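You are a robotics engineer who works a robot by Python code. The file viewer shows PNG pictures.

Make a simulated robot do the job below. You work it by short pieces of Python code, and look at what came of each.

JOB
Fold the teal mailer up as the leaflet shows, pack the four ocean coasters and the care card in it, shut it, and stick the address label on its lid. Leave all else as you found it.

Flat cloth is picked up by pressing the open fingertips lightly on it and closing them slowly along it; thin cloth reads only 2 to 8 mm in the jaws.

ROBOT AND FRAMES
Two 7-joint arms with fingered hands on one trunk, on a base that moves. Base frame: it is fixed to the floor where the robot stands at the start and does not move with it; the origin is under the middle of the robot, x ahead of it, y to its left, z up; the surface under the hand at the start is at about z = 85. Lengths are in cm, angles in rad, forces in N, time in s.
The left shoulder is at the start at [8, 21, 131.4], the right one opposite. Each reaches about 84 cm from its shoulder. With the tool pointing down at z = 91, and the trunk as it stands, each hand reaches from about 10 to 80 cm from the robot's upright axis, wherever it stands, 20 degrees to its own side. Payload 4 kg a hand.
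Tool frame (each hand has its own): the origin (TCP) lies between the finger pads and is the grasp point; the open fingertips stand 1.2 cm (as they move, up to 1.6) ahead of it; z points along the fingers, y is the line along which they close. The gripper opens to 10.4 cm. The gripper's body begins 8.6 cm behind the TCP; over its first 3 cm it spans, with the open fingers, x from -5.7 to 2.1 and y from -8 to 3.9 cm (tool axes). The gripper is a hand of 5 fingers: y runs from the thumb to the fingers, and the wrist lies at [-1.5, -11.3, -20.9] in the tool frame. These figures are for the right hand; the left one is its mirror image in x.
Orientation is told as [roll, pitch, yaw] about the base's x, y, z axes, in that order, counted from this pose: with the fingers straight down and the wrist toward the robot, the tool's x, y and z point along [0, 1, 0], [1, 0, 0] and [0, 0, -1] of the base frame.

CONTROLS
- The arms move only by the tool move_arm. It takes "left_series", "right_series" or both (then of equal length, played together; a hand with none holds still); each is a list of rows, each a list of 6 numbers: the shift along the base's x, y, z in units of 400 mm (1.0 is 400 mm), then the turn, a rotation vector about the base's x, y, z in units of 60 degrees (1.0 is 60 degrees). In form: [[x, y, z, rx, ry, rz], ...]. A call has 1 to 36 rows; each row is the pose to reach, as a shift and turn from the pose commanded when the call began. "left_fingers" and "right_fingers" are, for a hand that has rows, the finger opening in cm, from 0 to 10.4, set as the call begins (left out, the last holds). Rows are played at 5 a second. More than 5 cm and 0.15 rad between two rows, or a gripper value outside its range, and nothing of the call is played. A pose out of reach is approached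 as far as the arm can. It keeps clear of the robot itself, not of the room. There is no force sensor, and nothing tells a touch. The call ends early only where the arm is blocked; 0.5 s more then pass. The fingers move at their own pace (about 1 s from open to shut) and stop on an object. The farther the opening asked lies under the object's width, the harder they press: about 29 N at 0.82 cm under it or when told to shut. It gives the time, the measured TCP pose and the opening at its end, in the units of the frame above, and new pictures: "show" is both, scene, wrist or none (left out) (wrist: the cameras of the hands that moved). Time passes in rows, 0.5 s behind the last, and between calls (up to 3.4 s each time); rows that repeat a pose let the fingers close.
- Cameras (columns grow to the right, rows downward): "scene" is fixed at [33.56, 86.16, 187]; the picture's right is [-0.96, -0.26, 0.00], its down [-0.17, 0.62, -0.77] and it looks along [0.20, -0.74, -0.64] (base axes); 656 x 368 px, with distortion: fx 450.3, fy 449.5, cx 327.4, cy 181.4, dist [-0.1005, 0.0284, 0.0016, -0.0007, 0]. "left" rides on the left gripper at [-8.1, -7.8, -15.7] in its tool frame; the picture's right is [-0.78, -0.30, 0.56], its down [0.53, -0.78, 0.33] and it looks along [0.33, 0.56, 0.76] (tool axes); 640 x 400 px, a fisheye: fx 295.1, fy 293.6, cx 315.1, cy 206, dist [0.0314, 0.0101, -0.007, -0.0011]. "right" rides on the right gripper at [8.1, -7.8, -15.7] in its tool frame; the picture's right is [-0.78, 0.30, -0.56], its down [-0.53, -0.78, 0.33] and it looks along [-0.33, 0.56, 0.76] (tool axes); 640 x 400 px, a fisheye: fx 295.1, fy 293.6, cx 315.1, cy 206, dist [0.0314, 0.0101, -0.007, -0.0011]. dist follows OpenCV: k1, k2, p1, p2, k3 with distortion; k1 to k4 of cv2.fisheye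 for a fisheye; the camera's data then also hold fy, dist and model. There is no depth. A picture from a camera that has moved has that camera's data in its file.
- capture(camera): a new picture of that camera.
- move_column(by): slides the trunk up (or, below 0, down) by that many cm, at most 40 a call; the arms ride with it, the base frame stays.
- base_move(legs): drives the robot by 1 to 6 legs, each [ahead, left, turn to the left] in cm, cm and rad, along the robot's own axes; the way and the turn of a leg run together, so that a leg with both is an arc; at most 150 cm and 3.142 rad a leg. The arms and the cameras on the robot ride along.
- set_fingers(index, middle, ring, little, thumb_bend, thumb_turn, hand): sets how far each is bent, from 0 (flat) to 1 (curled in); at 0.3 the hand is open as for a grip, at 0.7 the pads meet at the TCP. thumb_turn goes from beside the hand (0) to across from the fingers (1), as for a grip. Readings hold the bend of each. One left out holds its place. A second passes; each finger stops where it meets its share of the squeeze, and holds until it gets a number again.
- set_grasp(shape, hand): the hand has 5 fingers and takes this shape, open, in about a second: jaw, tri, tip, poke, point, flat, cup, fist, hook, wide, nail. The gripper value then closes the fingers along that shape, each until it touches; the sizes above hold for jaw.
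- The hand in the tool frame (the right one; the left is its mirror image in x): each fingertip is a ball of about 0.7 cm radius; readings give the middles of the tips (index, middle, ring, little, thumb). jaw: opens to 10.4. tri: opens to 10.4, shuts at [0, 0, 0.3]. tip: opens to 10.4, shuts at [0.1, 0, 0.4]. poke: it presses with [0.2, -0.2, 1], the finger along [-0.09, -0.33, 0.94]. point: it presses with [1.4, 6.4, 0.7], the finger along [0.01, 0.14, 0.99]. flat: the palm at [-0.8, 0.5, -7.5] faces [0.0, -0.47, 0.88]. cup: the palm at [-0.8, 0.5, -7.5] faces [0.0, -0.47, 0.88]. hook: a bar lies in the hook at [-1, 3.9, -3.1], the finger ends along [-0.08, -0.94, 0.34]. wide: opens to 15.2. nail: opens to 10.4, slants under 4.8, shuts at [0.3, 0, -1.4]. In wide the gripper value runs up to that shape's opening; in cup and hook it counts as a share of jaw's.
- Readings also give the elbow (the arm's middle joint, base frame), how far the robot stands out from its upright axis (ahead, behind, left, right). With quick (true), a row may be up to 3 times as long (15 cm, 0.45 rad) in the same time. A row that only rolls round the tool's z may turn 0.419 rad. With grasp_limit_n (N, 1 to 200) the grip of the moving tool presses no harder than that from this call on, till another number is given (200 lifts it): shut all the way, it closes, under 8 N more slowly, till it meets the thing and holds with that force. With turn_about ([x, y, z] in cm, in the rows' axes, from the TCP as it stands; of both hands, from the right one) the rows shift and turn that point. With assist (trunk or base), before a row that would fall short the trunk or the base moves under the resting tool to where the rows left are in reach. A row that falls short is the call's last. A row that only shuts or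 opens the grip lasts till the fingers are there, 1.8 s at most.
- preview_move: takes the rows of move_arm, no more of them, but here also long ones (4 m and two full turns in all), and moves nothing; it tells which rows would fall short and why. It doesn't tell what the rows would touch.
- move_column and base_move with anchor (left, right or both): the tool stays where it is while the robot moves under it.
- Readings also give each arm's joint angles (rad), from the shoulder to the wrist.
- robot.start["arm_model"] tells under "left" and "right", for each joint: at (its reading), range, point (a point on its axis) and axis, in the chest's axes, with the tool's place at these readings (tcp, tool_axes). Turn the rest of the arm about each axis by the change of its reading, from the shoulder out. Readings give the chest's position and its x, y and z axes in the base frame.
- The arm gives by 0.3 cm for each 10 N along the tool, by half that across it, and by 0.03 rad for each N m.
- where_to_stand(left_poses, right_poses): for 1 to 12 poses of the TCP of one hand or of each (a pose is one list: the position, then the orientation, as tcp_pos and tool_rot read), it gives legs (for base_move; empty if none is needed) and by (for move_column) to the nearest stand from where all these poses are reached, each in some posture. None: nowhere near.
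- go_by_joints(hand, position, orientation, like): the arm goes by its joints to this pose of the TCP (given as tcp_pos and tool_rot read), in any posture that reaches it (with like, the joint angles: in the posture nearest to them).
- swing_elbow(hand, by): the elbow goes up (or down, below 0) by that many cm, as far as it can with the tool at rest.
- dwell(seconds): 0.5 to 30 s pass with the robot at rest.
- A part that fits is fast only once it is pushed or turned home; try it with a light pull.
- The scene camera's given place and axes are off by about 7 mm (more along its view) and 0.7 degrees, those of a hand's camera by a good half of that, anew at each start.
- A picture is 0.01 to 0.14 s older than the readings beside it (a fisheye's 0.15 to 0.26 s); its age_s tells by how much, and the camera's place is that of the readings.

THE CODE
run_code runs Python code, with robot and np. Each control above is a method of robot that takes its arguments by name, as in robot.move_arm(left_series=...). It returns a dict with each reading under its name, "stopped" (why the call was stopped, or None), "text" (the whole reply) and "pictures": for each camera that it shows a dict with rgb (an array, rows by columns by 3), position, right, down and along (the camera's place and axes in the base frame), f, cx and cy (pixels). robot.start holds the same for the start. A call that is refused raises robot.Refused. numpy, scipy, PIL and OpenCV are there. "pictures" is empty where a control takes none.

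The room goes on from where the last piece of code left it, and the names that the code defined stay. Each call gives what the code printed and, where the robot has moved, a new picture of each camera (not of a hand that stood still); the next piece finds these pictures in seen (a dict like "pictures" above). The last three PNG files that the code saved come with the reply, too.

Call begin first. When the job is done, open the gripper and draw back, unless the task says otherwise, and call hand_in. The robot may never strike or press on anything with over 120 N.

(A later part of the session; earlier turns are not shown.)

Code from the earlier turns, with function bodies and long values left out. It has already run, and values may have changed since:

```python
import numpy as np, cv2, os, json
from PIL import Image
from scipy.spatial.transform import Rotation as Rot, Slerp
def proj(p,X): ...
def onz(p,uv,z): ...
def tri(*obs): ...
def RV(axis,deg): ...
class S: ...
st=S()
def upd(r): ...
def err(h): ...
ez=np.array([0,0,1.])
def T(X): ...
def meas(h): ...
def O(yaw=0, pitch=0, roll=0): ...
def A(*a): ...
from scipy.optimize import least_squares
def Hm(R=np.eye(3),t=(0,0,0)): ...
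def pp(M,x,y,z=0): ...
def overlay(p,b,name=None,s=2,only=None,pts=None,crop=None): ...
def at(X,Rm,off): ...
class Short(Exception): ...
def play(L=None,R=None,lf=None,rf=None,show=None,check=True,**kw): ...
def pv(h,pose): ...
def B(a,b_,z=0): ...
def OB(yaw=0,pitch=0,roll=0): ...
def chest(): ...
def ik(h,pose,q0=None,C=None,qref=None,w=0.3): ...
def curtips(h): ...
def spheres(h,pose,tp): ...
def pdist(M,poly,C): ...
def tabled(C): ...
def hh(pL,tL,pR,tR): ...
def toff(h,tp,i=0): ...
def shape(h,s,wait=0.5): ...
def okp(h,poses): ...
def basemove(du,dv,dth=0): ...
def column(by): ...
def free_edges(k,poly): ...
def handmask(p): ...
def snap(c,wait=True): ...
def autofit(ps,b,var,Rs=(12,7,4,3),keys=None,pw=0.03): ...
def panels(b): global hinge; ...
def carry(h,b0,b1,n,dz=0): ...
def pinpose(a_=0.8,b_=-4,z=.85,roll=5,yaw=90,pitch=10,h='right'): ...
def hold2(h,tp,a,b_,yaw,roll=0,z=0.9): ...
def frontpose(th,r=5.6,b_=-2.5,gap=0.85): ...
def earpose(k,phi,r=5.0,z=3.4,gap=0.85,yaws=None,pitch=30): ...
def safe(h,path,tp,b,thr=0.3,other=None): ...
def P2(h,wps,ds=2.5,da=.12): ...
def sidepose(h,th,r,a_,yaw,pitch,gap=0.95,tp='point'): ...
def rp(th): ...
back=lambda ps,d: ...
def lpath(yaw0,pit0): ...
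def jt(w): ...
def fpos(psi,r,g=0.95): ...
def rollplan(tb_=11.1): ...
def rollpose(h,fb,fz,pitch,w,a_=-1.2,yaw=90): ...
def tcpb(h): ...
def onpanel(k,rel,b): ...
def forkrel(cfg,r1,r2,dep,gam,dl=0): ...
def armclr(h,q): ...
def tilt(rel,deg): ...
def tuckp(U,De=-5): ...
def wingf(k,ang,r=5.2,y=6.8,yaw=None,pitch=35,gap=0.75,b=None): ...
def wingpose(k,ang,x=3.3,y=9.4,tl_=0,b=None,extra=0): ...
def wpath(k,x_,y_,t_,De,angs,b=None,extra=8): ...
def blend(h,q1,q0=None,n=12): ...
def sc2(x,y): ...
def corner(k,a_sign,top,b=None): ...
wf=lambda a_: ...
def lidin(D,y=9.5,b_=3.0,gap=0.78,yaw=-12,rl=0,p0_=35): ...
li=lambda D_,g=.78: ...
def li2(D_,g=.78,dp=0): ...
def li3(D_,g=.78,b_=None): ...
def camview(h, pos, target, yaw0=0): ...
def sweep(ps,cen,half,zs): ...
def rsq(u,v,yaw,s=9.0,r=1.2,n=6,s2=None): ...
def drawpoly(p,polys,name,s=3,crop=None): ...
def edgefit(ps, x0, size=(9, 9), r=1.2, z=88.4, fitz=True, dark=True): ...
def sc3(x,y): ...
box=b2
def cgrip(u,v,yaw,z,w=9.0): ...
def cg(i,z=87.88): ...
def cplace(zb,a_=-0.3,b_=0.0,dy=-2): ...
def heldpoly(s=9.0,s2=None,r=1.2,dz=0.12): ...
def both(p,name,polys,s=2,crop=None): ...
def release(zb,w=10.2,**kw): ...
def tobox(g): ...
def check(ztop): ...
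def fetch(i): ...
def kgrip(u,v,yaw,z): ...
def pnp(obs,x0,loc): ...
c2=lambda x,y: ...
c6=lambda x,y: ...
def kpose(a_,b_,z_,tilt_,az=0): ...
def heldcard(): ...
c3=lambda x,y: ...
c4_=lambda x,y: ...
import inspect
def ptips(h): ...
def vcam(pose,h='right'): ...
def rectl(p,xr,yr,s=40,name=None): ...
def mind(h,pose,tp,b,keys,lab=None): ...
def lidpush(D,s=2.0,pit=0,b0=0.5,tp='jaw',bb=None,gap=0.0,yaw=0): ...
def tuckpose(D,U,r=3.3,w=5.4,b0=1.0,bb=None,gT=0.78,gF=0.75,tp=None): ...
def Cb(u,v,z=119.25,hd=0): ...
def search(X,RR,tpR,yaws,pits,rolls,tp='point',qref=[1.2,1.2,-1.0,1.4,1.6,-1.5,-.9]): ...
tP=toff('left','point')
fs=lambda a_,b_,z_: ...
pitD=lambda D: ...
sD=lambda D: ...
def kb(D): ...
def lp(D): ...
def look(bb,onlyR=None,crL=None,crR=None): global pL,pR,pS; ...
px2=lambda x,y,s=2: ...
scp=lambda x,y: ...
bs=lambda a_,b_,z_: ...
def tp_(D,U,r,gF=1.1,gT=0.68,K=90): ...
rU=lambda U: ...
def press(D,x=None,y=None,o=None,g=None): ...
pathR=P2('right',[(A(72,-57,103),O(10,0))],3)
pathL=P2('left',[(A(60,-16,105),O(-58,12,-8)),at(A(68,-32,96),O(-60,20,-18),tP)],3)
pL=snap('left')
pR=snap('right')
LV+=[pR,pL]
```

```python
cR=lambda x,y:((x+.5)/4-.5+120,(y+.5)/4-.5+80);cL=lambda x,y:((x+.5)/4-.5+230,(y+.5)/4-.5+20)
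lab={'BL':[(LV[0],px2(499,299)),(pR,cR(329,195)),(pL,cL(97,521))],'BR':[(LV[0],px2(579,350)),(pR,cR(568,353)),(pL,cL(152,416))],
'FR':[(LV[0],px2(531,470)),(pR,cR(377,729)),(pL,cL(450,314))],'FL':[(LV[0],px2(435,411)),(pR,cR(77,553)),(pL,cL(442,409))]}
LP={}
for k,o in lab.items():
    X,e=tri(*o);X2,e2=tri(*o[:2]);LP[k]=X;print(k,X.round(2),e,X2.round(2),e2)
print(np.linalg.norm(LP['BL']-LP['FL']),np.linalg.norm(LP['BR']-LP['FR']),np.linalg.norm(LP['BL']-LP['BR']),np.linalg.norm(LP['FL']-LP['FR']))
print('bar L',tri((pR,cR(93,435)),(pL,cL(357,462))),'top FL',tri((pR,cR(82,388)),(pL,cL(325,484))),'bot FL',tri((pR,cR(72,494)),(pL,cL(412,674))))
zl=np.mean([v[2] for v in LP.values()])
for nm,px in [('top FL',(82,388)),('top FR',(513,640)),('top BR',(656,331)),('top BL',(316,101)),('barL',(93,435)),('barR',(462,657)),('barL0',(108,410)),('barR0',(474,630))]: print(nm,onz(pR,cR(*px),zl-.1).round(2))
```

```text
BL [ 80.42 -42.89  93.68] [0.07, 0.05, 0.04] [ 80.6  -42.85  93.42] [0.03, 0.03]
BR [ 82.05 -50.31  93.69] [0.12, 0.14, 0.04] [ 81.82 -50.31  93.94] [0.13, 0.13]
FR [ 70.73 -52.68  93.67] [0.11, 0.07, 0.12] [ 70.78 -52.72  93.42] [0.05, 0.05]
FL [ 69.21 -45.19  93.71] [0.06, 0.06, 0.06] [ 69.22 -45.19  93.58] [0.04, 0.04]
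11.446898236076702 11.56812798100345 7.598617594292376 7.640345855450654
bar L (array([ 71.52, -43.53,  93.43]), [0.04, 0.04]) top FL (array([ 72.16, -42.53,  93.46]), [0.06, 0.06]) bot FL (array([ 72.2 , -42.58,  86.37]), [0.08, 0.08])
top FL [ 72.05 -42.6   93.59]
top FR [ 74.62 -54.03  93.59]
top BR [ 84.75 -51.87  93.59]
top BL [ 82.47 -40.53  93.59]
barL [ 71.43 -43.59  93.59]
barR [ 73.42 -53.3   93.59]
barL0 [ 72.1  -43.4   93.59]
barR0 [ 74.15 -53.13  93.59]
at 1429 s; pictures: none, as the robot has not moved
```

```python
Lc=np.mean(list(LP.values()),0);Lax=(LP['BL']+LP['BR']-LP['FL']-LP['FR']);Lay=(LP['BL']+LP['FL']-LP['BR']-LP['FR'])
Lyaw=(np.degrees(np.arctan2(Lax[1],Lax[0]))+np.degrees(np.arctan2(Lay[1],Lay[0]))-90)/2;print(Lc,Lyaw)
LM=Hm(RV(ez,Lyaw),Lc)
shape('right','tri')
c=st.cmd['right'];play(R=[c]*8,rf=0,grasp_limit_n=6);upd(robot.dwell(seconds=1.5));tS=curtips('right');print(tS,st.r['right_bend'])
pR0=snap('right');pL0=snap('left')
play(R=[c]*6,rf=3.0,grasp_limit_n=20);upd(robot.dwell(seconds=.6));tO=curtips('right');print(tO,st.r['right_bend'])
def disp(C):
    l=(C-Lc)@LM[:3,:3]
    bx=lambda lo,hi:np.linalg.norm(np.maximum(np.maximum(A(*lo)-l,l-A(*hi)),0),axis=1)
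    return np.minimum(bx((-2.4,-5.9,-7.5),(8.2,5.9,-.1)),bx((-3.15,-5,-.5),(-2.4,5,-.1)))
def lgrip(x=1.15,pit=64,dx=0,dz=0,y=0):
    o=O(Lyaw,pit);mid=(tS[4]+(tS[0]+tS[1])/2)/2
    return at(pp(LM,-5.75+x+0.73/np.tan(np.radians(pit))+dx,y,dz),o,mid*A(0,1,1))
g=lgrip();C,r,l=spheres('right',g,tO);l=np.array(l)
for nm in sorted(set(l)): print(nm,'disp',(disp(C)-r)[l==nm].min().round(2),'table',(tabled(C)-r)[l==nm].min().round(2),'label',(pdist(LM,[(-5.75,-3.8),(5.75,-3.8),(5.75,3.8),(-5.75,3.8)],C)-r)[l==nm].min().round(2))
for z_ in (119,112):
    C_=chest();C_[2,3]=z_
    for ps in (g,lgrip(dx=-4),lgrip(dx=-4,dz=10)):
        q,e,Pj=ik('right',ps,C=C_,qref=[.8,.7,-1.2,1.7,0,-.3,1]);print(z_,q.round(2),round(e,2),Pj[3].round(0),Pj[5].round(0))
print(pv('right',lgrip(dx=-4,dz=10)))
overlay(pR0,box,'c.png',3,only=[],crop=(200,120,480,400));
```

```text
[ 75.6  -47.77  93.69] 11.826887624087497
[[ 0.72  0.53  0.4 ]
 [-0.86  0.47  0.41]
 [-2.5  -0.74 -6.44]
 [-3.74 -0.58 -7.02]
 [ 0.07 -0.36  0.31]] [0.7, 0.71, 1.0, 1.0, 0.7, 1.0]
[[ 0.86  2.22  0.43]
 [-0.96  2.24  0.44]
 [-2.52 -0.72 -5.47]
 [-3.62 -0.81 -6.26]
 [ 0.04 -2.27  0.24]] [0.58, 0.58, 0.95, 0.96, 0.58, 1.0]
cam disp 18.03 table 5.1 label 15.65
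index disp 2.62 table 9.95 label 2.46
index_tip disp 1.25 table 8.64 label 1.15
little disp 5.16 table 8.35 label 2.96
little_tip disp 5.55 table 8.38 label 3.02
middle disp 2.63 table 9.96 label 2.48
middle_tip disp 1.27 table 8.65 label 1.16
palm disp 8.09 table 6.01 label 6.21
ring disp 4.01 table 7.93 label 2.05
ring_tip disp 4.78 table 7.96 label 2.22
thumb disp 3.58 table 4.17 label 1.78
thumb_tip disp 1.93 table 4.22 label 1.07
wrist disp 13.38 table 2.59 label 10.68
119 [ 1.32  0.39 -1.38  1.49 -0.28  0.25  0.67] 0.0 [ 18. -57.  91.] [ 48. -55.  93.]
119 [ 1.67  0.41 -1.71  1.61 -0.22  0.26  0.63] 0.0 [ 14. -58.  92.] [ 44. -56.  93.]
119 [ 1.52  0.62 -1.58  1.85 -0.18 -0.04  0.82] 0.0 [ 16. -64.  95.] [ 44. -56. 103.]
112 [ 1.31  0.54 -1.41  1.67 -0.23  0.03  0.77] 0.0 [ 20. -61.  86.] [ 48. -55.  93.]
112 [ 1.17  0.13 -0.89  1.79  1.5  -0.45 -1.28] 0.02 [ 17. -49.  82.] [ 44. -56.  93.]
112 [ 1.4   0.83 -1.46  1.97 -0.04 -0.24  0.87] 0.0 [ 19. -68.  91.] [ 44. -56. 103.]
every row is in reach
at 1442 s; pictures: scene, right, c.png
```

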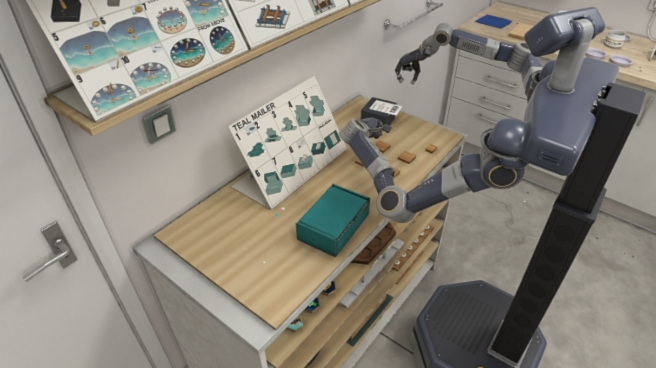

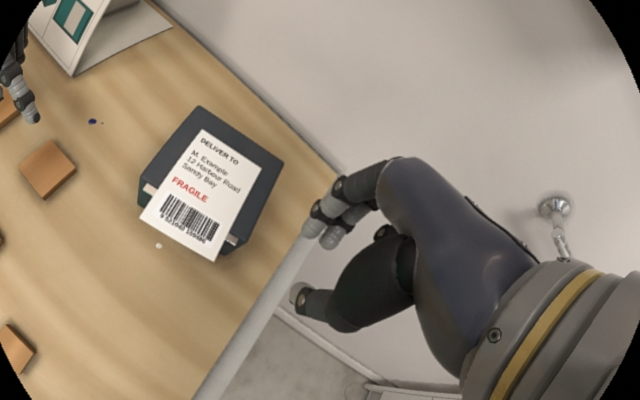

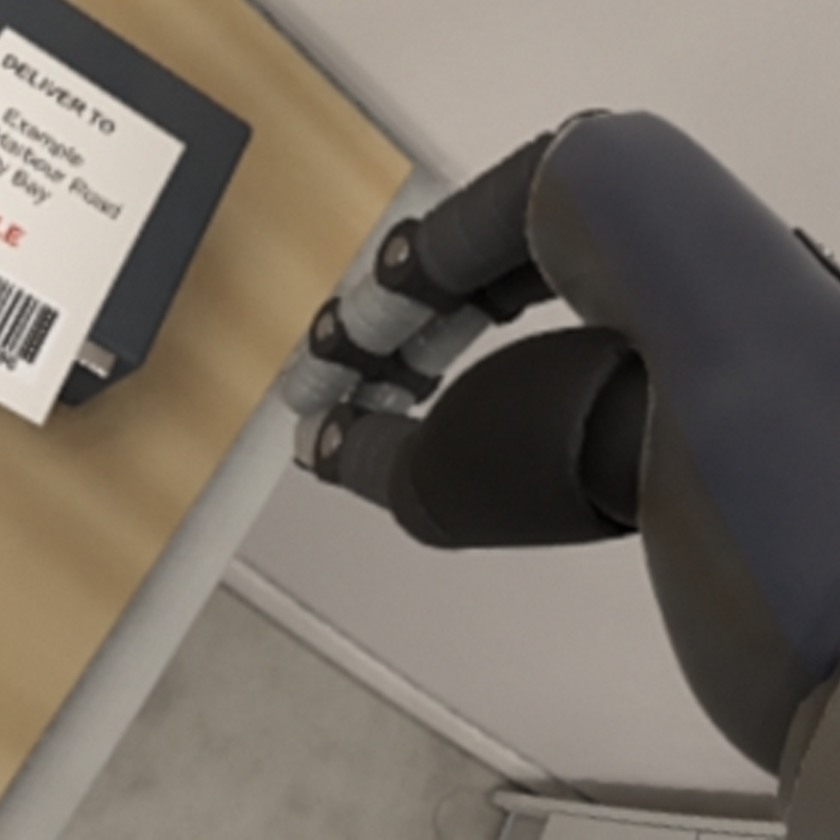

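```python
def chk(path,tp,thr=0.5,lab=True):
    for ps in path:
        C,r,l=spheres('right',ps,tp);d=min((disp(C)-r).min(),(tabled(C)-r).min()-1.3)
        if lab: d=min(d,(pdist(LM,[(-5.75,-3.8),(5.75,-3.8),(5.75,3.8),(-5.75,3.8)],C)-r).min())
        if d<thr: raise Short(f'clear {d} at {ps[0]}')
        dh=hh(st.cmd['left'],'point',ps,tp)[0]
        if dh<2: raise Short('hands')
    return path
path=chk(P2('right',[(A(68,-52,104),O(Lyaw,25)),lgrip(dx=-3,dz=9)],3,.09),tO)
print(okp('right',path));play(R=path);print(st.r['right_joint angles'],T(st.r['right_elbow']),err('right'))
```

```text
every row is in reach
[1.471, 0.572, -1.536, 1.813, 0.195, -0.028, 0.387] [ 16.64 -62.49  93.68] (array([-0.01,  0.38,  0.13]), array([-0.06, -0.07, -0.22]))
at 1445 s; pictures: scene, right
```

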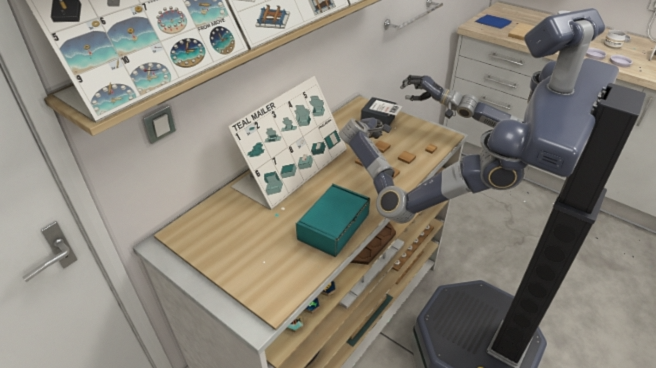

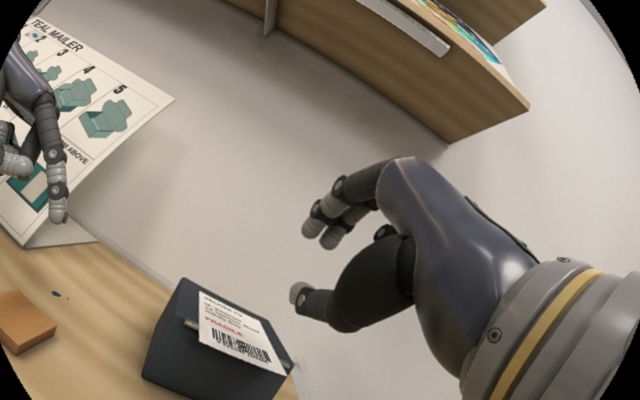

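```python
path=chk(P2('right',[lgrip(dx=-3.2,dz=4),lgrip(dx=-3.2)],1.5,.09),tO,0.3)
print(okp('right',path));play(R=path);print(st.r['right_joint angles'],T(st.r['right_elbow']),err('right'),armclr('right',st.r['right_joint angles']))
LPOLY=[(5.75,3.8),(5.75,-3.8),(-5.75,-3.8),(-5.75,3.8)]
def ovl(p,name,s,crop,M=None,pts=None):
    im=overlay(p,box,None,s,only=[],pts=pts)
    if M is not None:
        V=np.array([pp(M,*q) for q in LPOLY+LPOLY[:1]]);V=np.concatenate([np.linspace(V[i],V[i+1],8) for i in range(4)])
        uv=(proj(p,V)+.5)*s-.5;cv2.polylines(im,[np.round(uv*16).astype(np.int32)],False,(255,60,60),1,cv2.LINE_AA,4)
    if crop: im=im[crop[1]*s:crop[3]*s,crop[0]*s:crop[2]*s]
    Image.fromarray(im).save(name)
def wt(h): pm=meas(h);return [pm[0]+pm[1]@toff(h,curtips(h),i) for i in range(5)]
pL=snap('left');pR=snap('right');ovl(pL,'a.png',5,(230,30,430,200),LM,wt('right'));ovl(pR,'c.png',4,(130,130,400,380),LM,wt('right'))
print(np.array([(q-Lc)@LM[:3,:3] for q in wt('right')]).round(2))
```

```text
every row is in reach
[1.592, 0.468, -1.709, 1.595, 0.14, 0.25, 0.328] [ 15.21 -59.74  92.29] (array([0.03, 0.22, 0.19]), array([-0.03, -0.12, -0.29])) 2.1
[[ -6.37   1.07   2.1 ]
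 [ -6.36  -0.75   2.11]
 [-12.98  -2.28   2.04]
 [-13.73  -3.38   2.31]
 [ -8.51   0.25  -1.85]]
at 1448 s; pictures: scene, right, a.png, c.png
```

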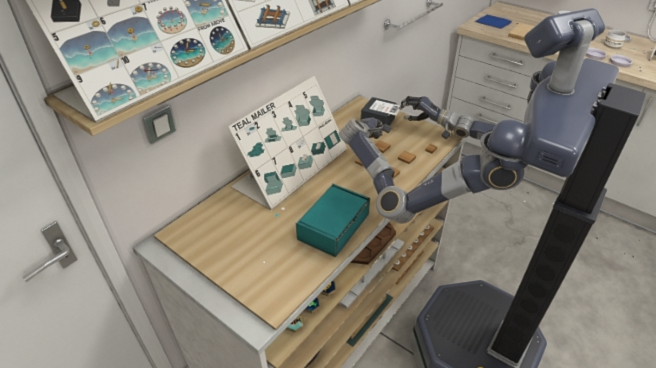

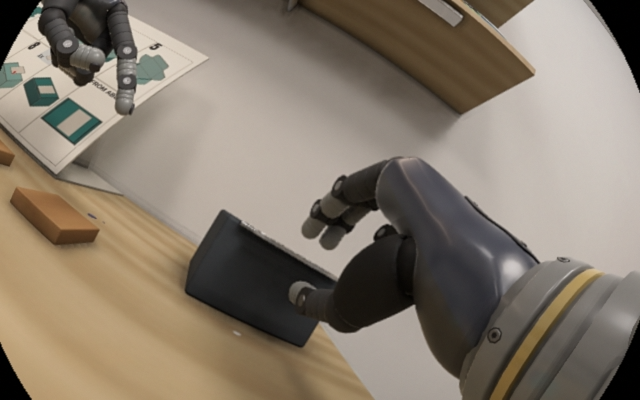

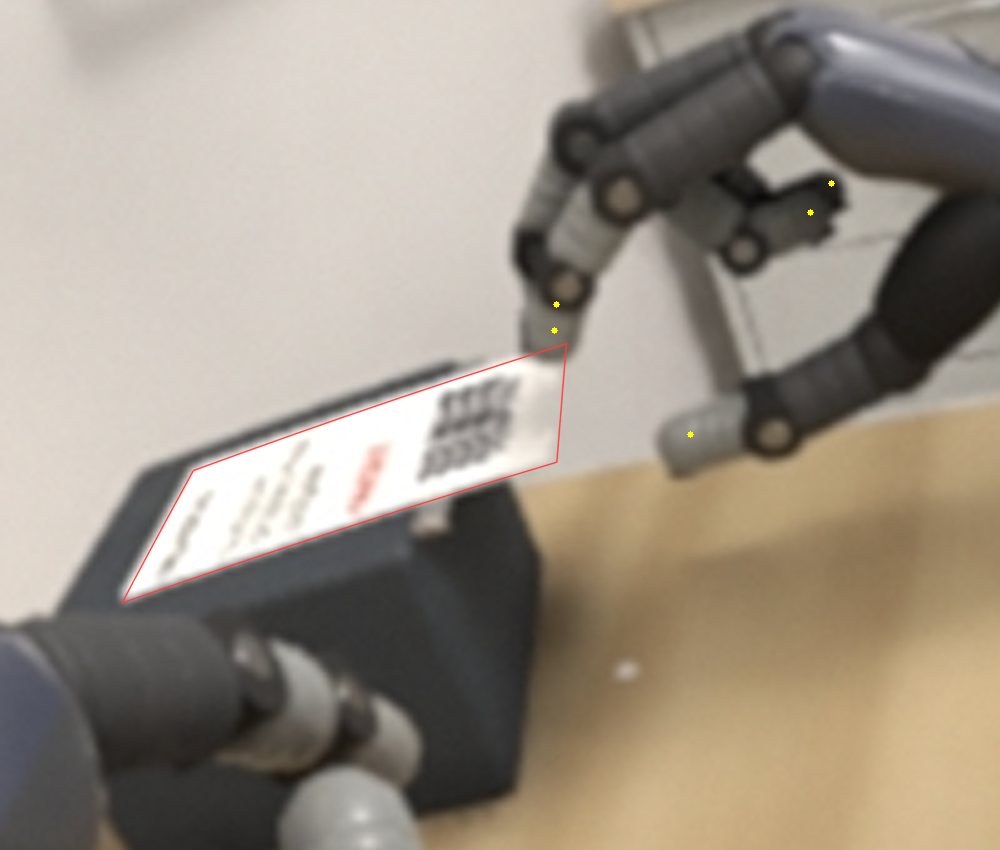

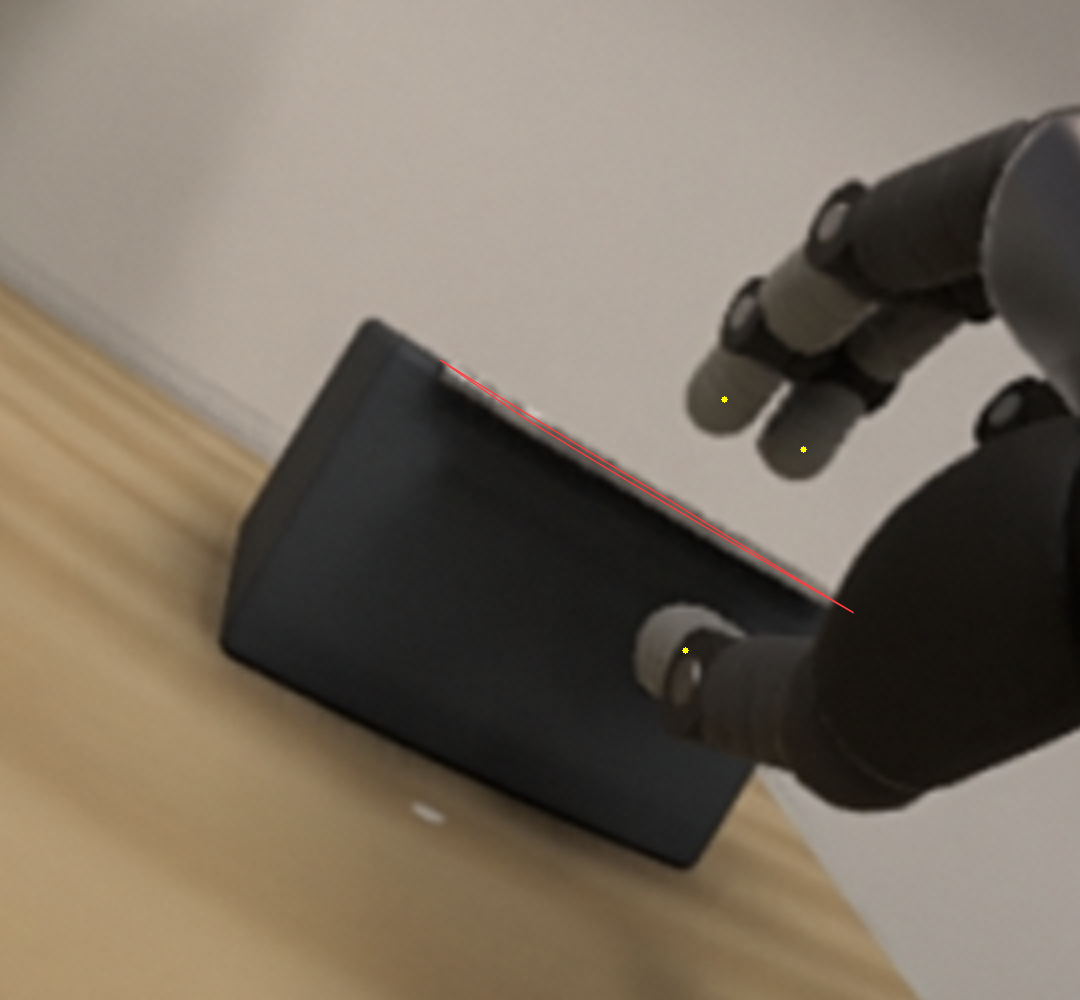

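```python
G0=lgrip(dx=0.05,dz=-0.15,y=-0.2)
path=chk(P2('right',[G0],0.8,.09),tO,0.3)
play(R=path);print(err('right'));print(np.array([(q-Lc)@LM[:3,:3] for q in wt('right')]).round(2))
play(R=[G0]*8,rf=0,grasp_limit_n=4);upd(robot.dwell(seconds=1.5))
print(curtips('right'),st.r['right_bend'],err('right'));print(np.array([(q-Lc)@LM[:3,:3] for q in wt('right')]).round(2))
pL=snap('left');pR=snap('right');ovl(pL,'a.png',5,(230,30,430,200),LM);ovl(pR,'c.png',4,(130,130,400,380),LM)
```

```text
(array([0.05, 0.11, 0.29]), array([-0.04, -0.07, -0.29]))
[[ -3.11   0.76   2.04]
 [ -3.1   -1.06   2.05]
 [ -9.72  -2.59   1.98]
 [-10.47  -3.69   2.25]
 [ -5.25  -0.06  -1.91]]
[[ 0.89  0.61  0.5 ]
 [-0.89  0.56  0.42]
 [-2.51 -0.58 -6.15]
 [-3.58 -0.75 -6.81]
 [-0.02 -0.86  0.27]] [0.68, 0.7, 1.0, 1.0, 0.69, 1.0] (array([-0.01,  0.26,  0.29]), array([ 0.05, -0.22, -0.24]))
[[ -3.78   0.94   0.56]
 [ -3.88  -0.83   0.55]
 [-10.3   -2.43   2.38]
 [-10.98  -3.49   2.52]
 [ -4.63   0.04  -0.66]]
at 1456 s; pictures: scene, right, a.png, c.png
```

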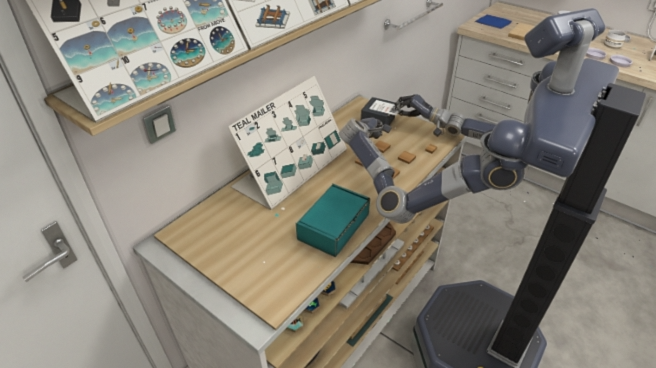

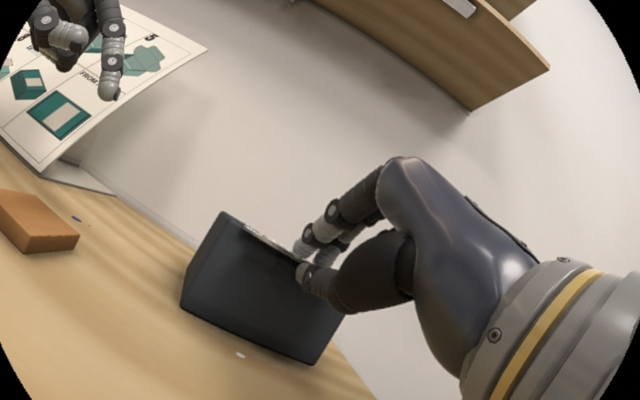

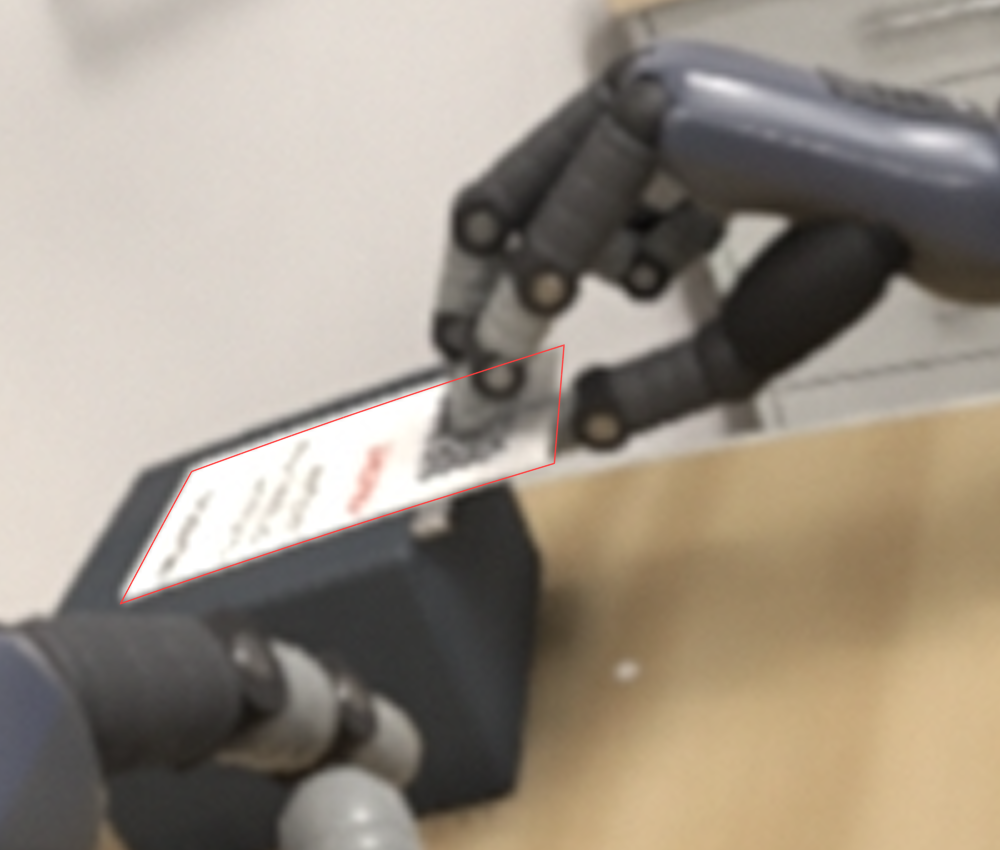

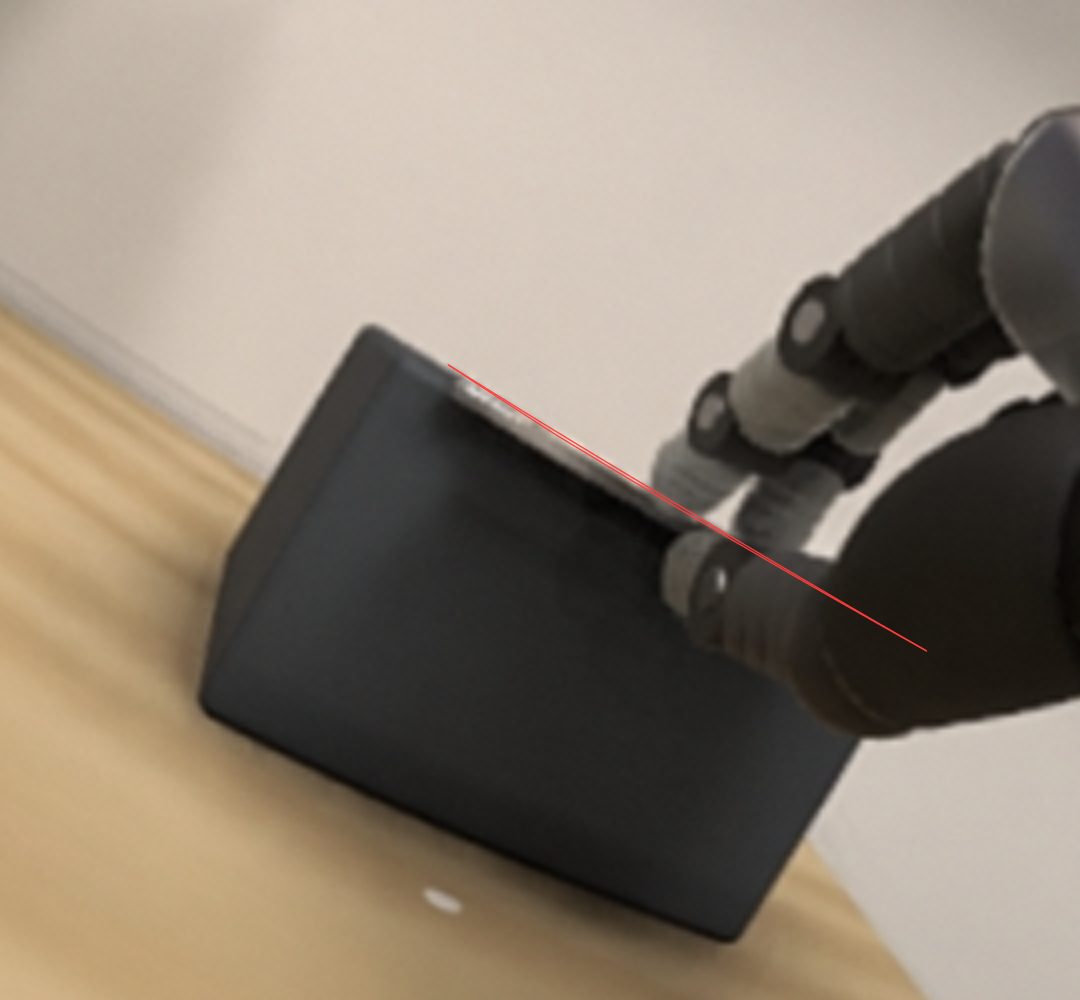

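```python
def peel(th,dz=0):
    r_=10.0;return (G0[0]+LM[:3,0]*r_*(1-np.cos(np.radians(th)))+ez*(r_*np.sin(np.radians(th))+dz),G0[1])
play(R=[G0]*3+[peel(t) for t in np.arange(1,9.1,1)],grasp_limit_n=8,rf=0)
print(curtips('right'),st.r['right_bend'],err('right'));print(np.array([(q-Lc)@LM[:3,:3] for q in wt('right')]).round(2))
pL=snap('left');pR=snap('right');ovl(pL,'a.png',5,(230,30,430,200),LM);ovl(pR,'c.png',4,(130,130,400,380),LM)
```

```text
[[ 0.98  0.4   0.29]
 [-0.77  0.52  0.24]
 [-2.61 -0.51 -6.57]
 [-3.67 -0.6  -7.16]
 [ 0.02 -0.83  0.18]] [0.7, 0.71, 1.0, 1.0, 0.69, 1.0] (array([0.05, 0.25, 0.09]), array([-0. ,  0. , -0.3]))
[[ -3.88   1.01   1.83]
 [ -3.88  -0.74   1.96]
 [-10.47  -2.55   4.02]
 [-11.04  -3.6    4.2 ]
 [ -4.53   0.05   0.78]]
at 1461 s; pictures: scene, right, a.png, c.png
```

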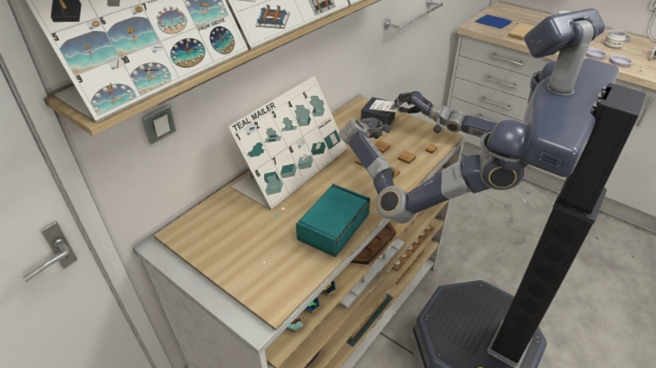

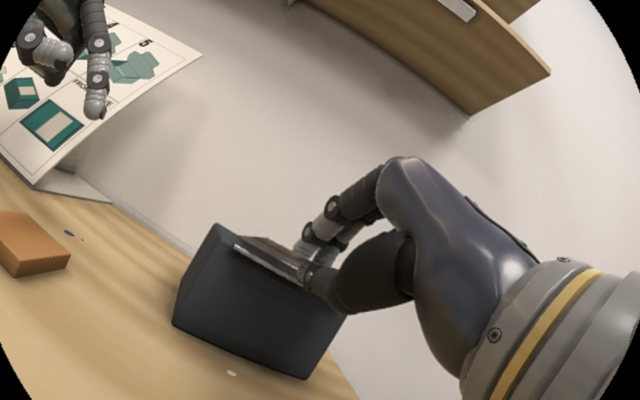

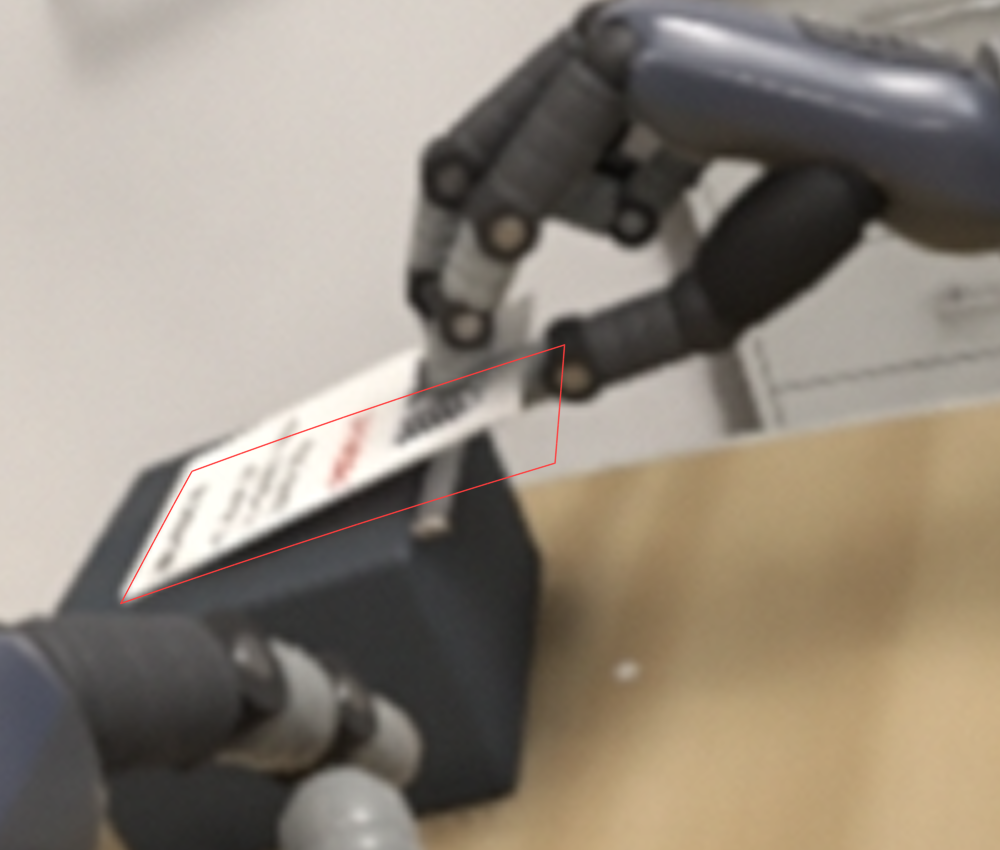

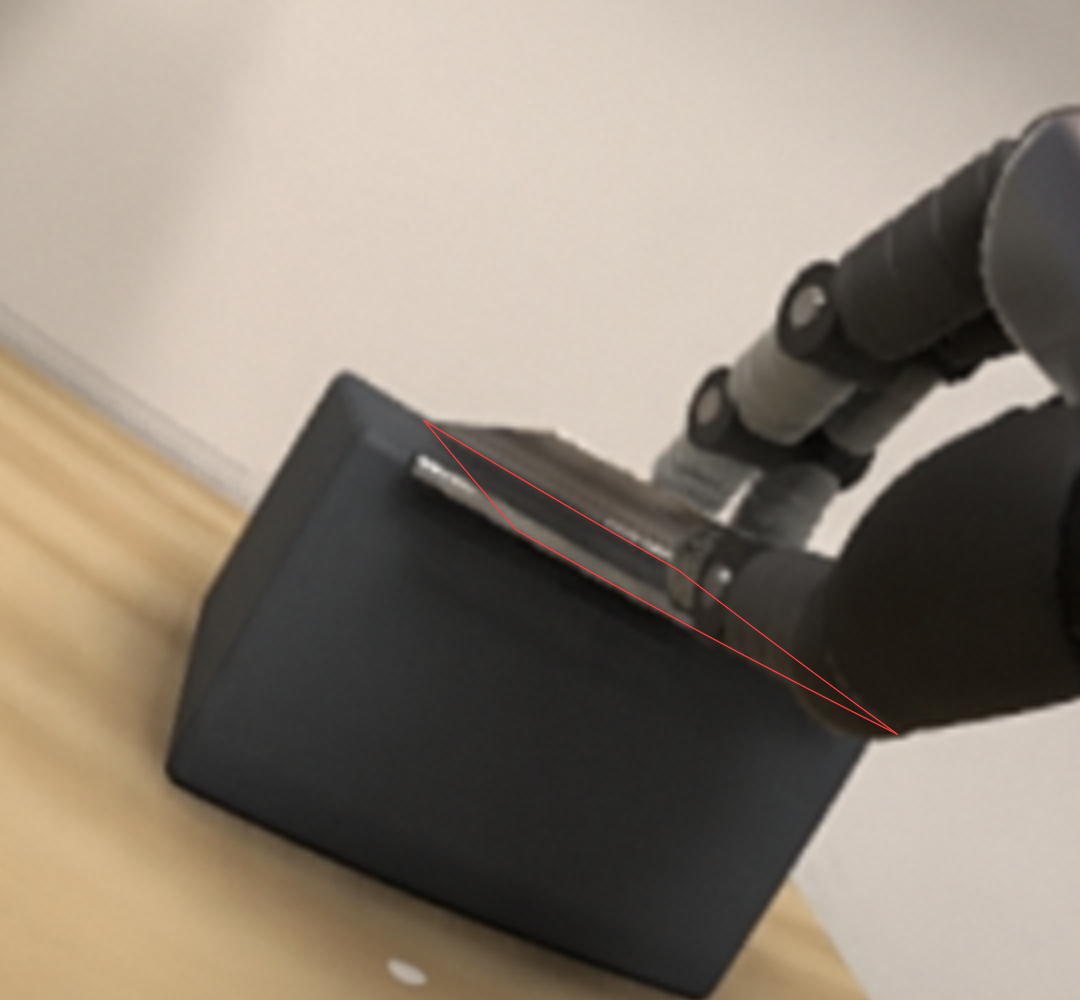

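```python
play(R=[peel(t) for t in np.arange(10.5,28.6,1.5)]+[peel(28.5,d) for d in np.arange(.4,4.1,.4)])
print(curtips('right'),st.r['right_bend'],err('right'))
pL=snap('left');pR=snap('right');pS=snap('scene');ovl(pL,'a.png',5,(220,0,420,180));ovl(pR,'c.png',4,(130,150,400,400))
```

```text
[[ 0.79  0.37  0.36]
 [-1.    0.41  0.4 ]
 [-2.61 -0.51 -6.57]
 [-3.67 -0.6  -7.16]
 [-0.02 -0.73  0.18]] [0.71, 0.7, 1.0, 1.0, 0.71, 1.0] (array([0.04, 0.23, 0.14]), array([-0. ,  0. , -0.3]))
at 1468 s; pictures: scene, right, a.png, c.png
```

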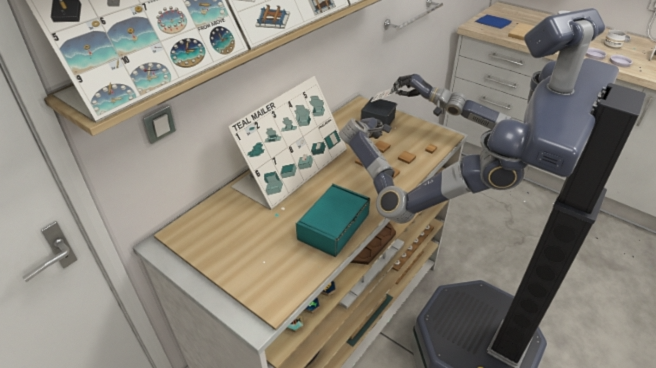

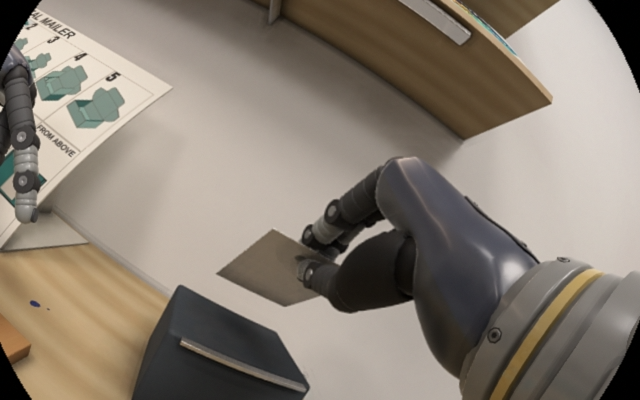

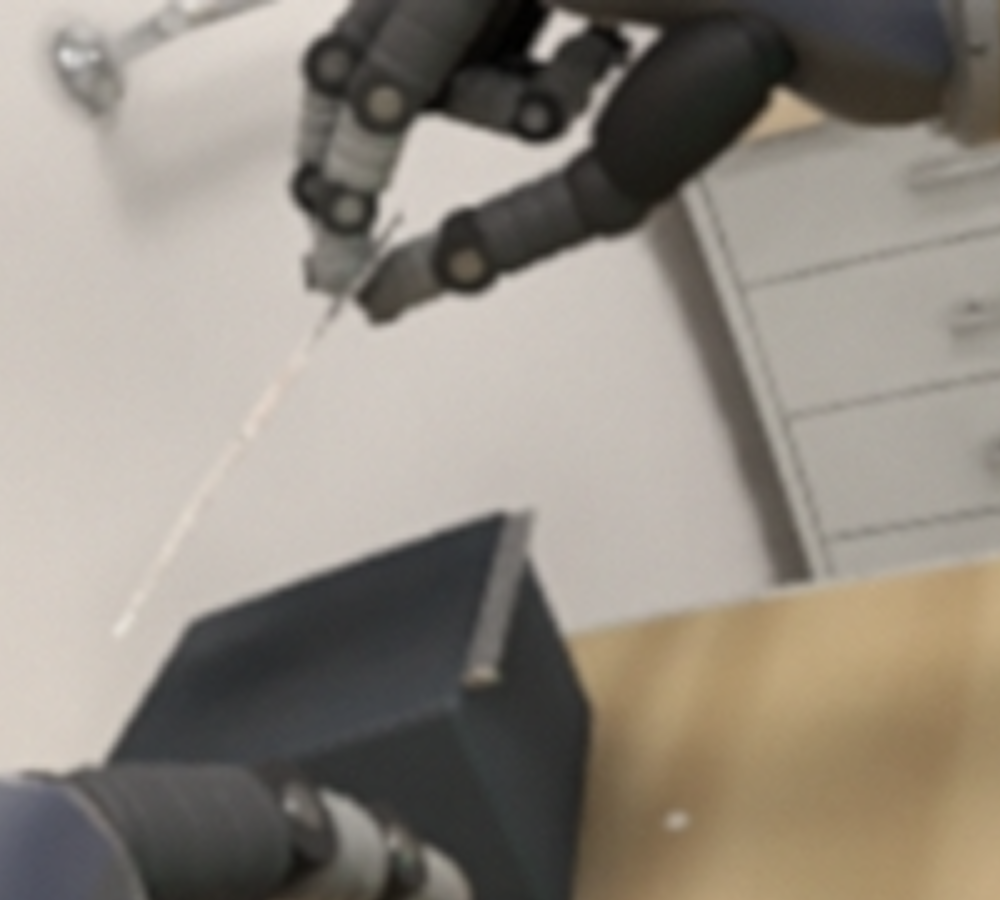

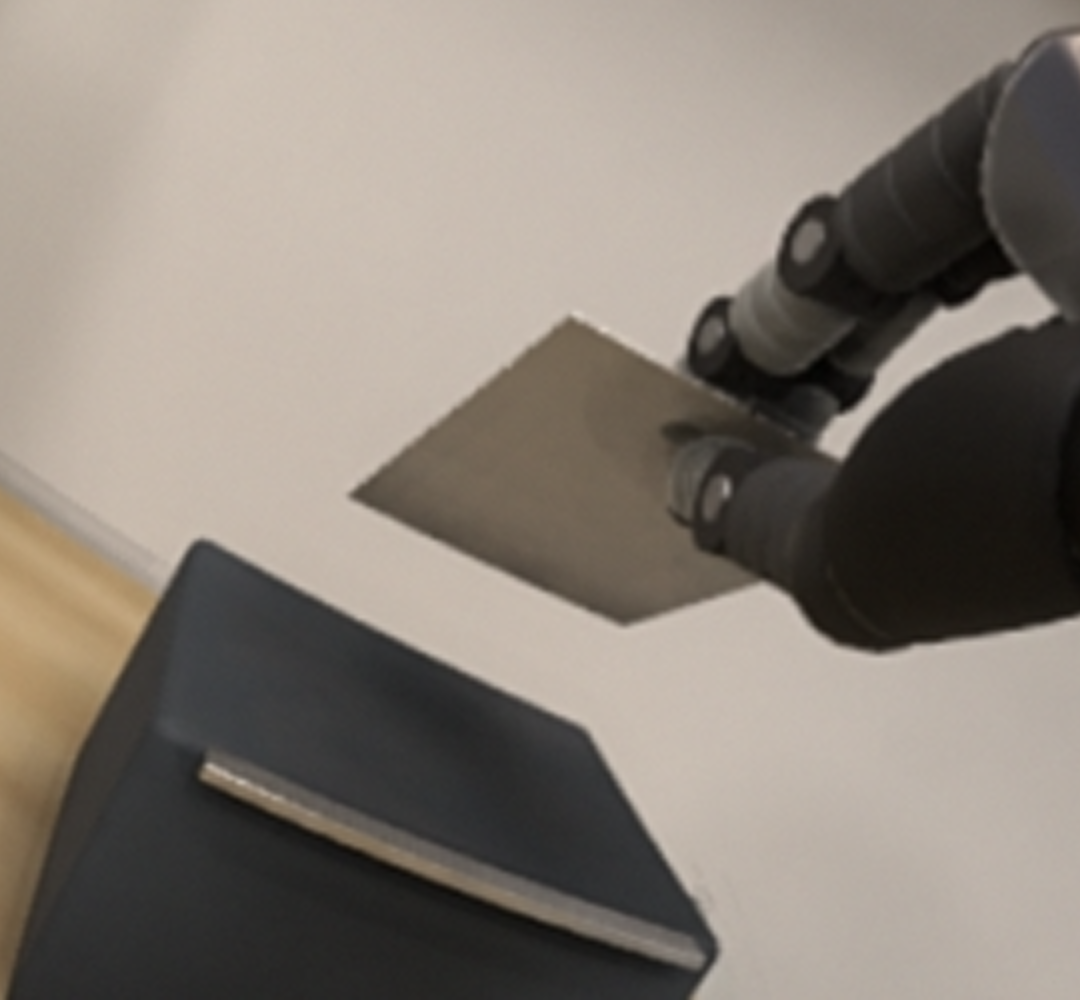

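```python
def labfit(M0,pts,edges,w=0.01):
    def Mx(x): return M0@Hm(Rot.from_rotvec(x[3:]).as_matrix(),x[:3])
    def f(x):
        M=Mx(x);r=[proj(p,pp(M,*LPOLY[i]))-A(*uv) for p,i,uv in pts]
        for p,(i,j),uv in edges:
            V=proj(p,np.linspace(pp(M,*LPOLY[i]),pp(M,*LPOLY[j]),30));k=min(np.linalg.norm(V-A(*uv),axis=1).argmin(),28);t=V[k+1]-V[k];t/=np.linalg.norm(t);d=A(*uv)-V[k]
            r.append([t[0]*d[1]-t[1]*d[0]])
        return np.r_[np.concatenate(r),x*w]
    s=least_squares(f,np.zeros(6));print('res',s.fun[:-6].round(1));return Mx(s.x)
def cpx(x0,y0,s): return lambda x,y:((x+.5)/s-.5+x0,(y+.5)/s-.5+y0)
a_=cpx(130,150,4);b_=cpx(220,0,5)
pm=meas('right');GM=Hm(pm[1],pm[0])
M0=Hm(RV(ez,Lyaw)@RV((0,1,0),36),pm[0]+RV(ez,Lyaw)@A(3.5,0,-2.8))
ML=labfit(M0,[(pR,0,a_(349,495)),(pR,1,a_(624,626)),(pR,3,a_(571,314)),(pL,0,b_(118,634))],[(pR,(1,2),a_(760,584)),(pR,(3,2),a_(840,460)),(pL,(0,3),b_(250,430)),(pL,(1,2),b_(401,214))])
relL=np.linalg.inv(GM)@ML;print(relL.round(3))
def desc(M): return Rot.from_matrix(M[:3,:3]).as_euler('ZYX',degrees=True).round(1)
print(desc(ML),[ (np.linalg.inv(ML)@np.r_[q,1])[:3].round(2) for q in wt('right')])
ovl(pL,'a.png',5,(220,0,420,180),ML);ovl(pR,'c.png',4,(130,150,400,400),ML)
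```

```text
res [ 0.1 -0.1  0.6 -0.1  0.4 -0.4 -0.5  1.2  0.2 -0.  -0.7 -0.5]
[[-0.03  1.    0.03 -0.17]
 [-0.1  -0.03  0.99 -0.46]
 [ 0.99  0.03  0.1   4.68]
 [ 0.    0.    0.    1.  ]]
[ 9.5 31.6 -2.8] [array([-4.38,  0.89,  0.5 ]), array([-4.32, -0.86,  0.44]), array([-11.11,  -2.74,  -1.24]), array([-11.66,  -3.81,  -1.42]), array([-4.33,  0.09, -0.63])]
at 1468 s; pictures: a.png, c.png
```

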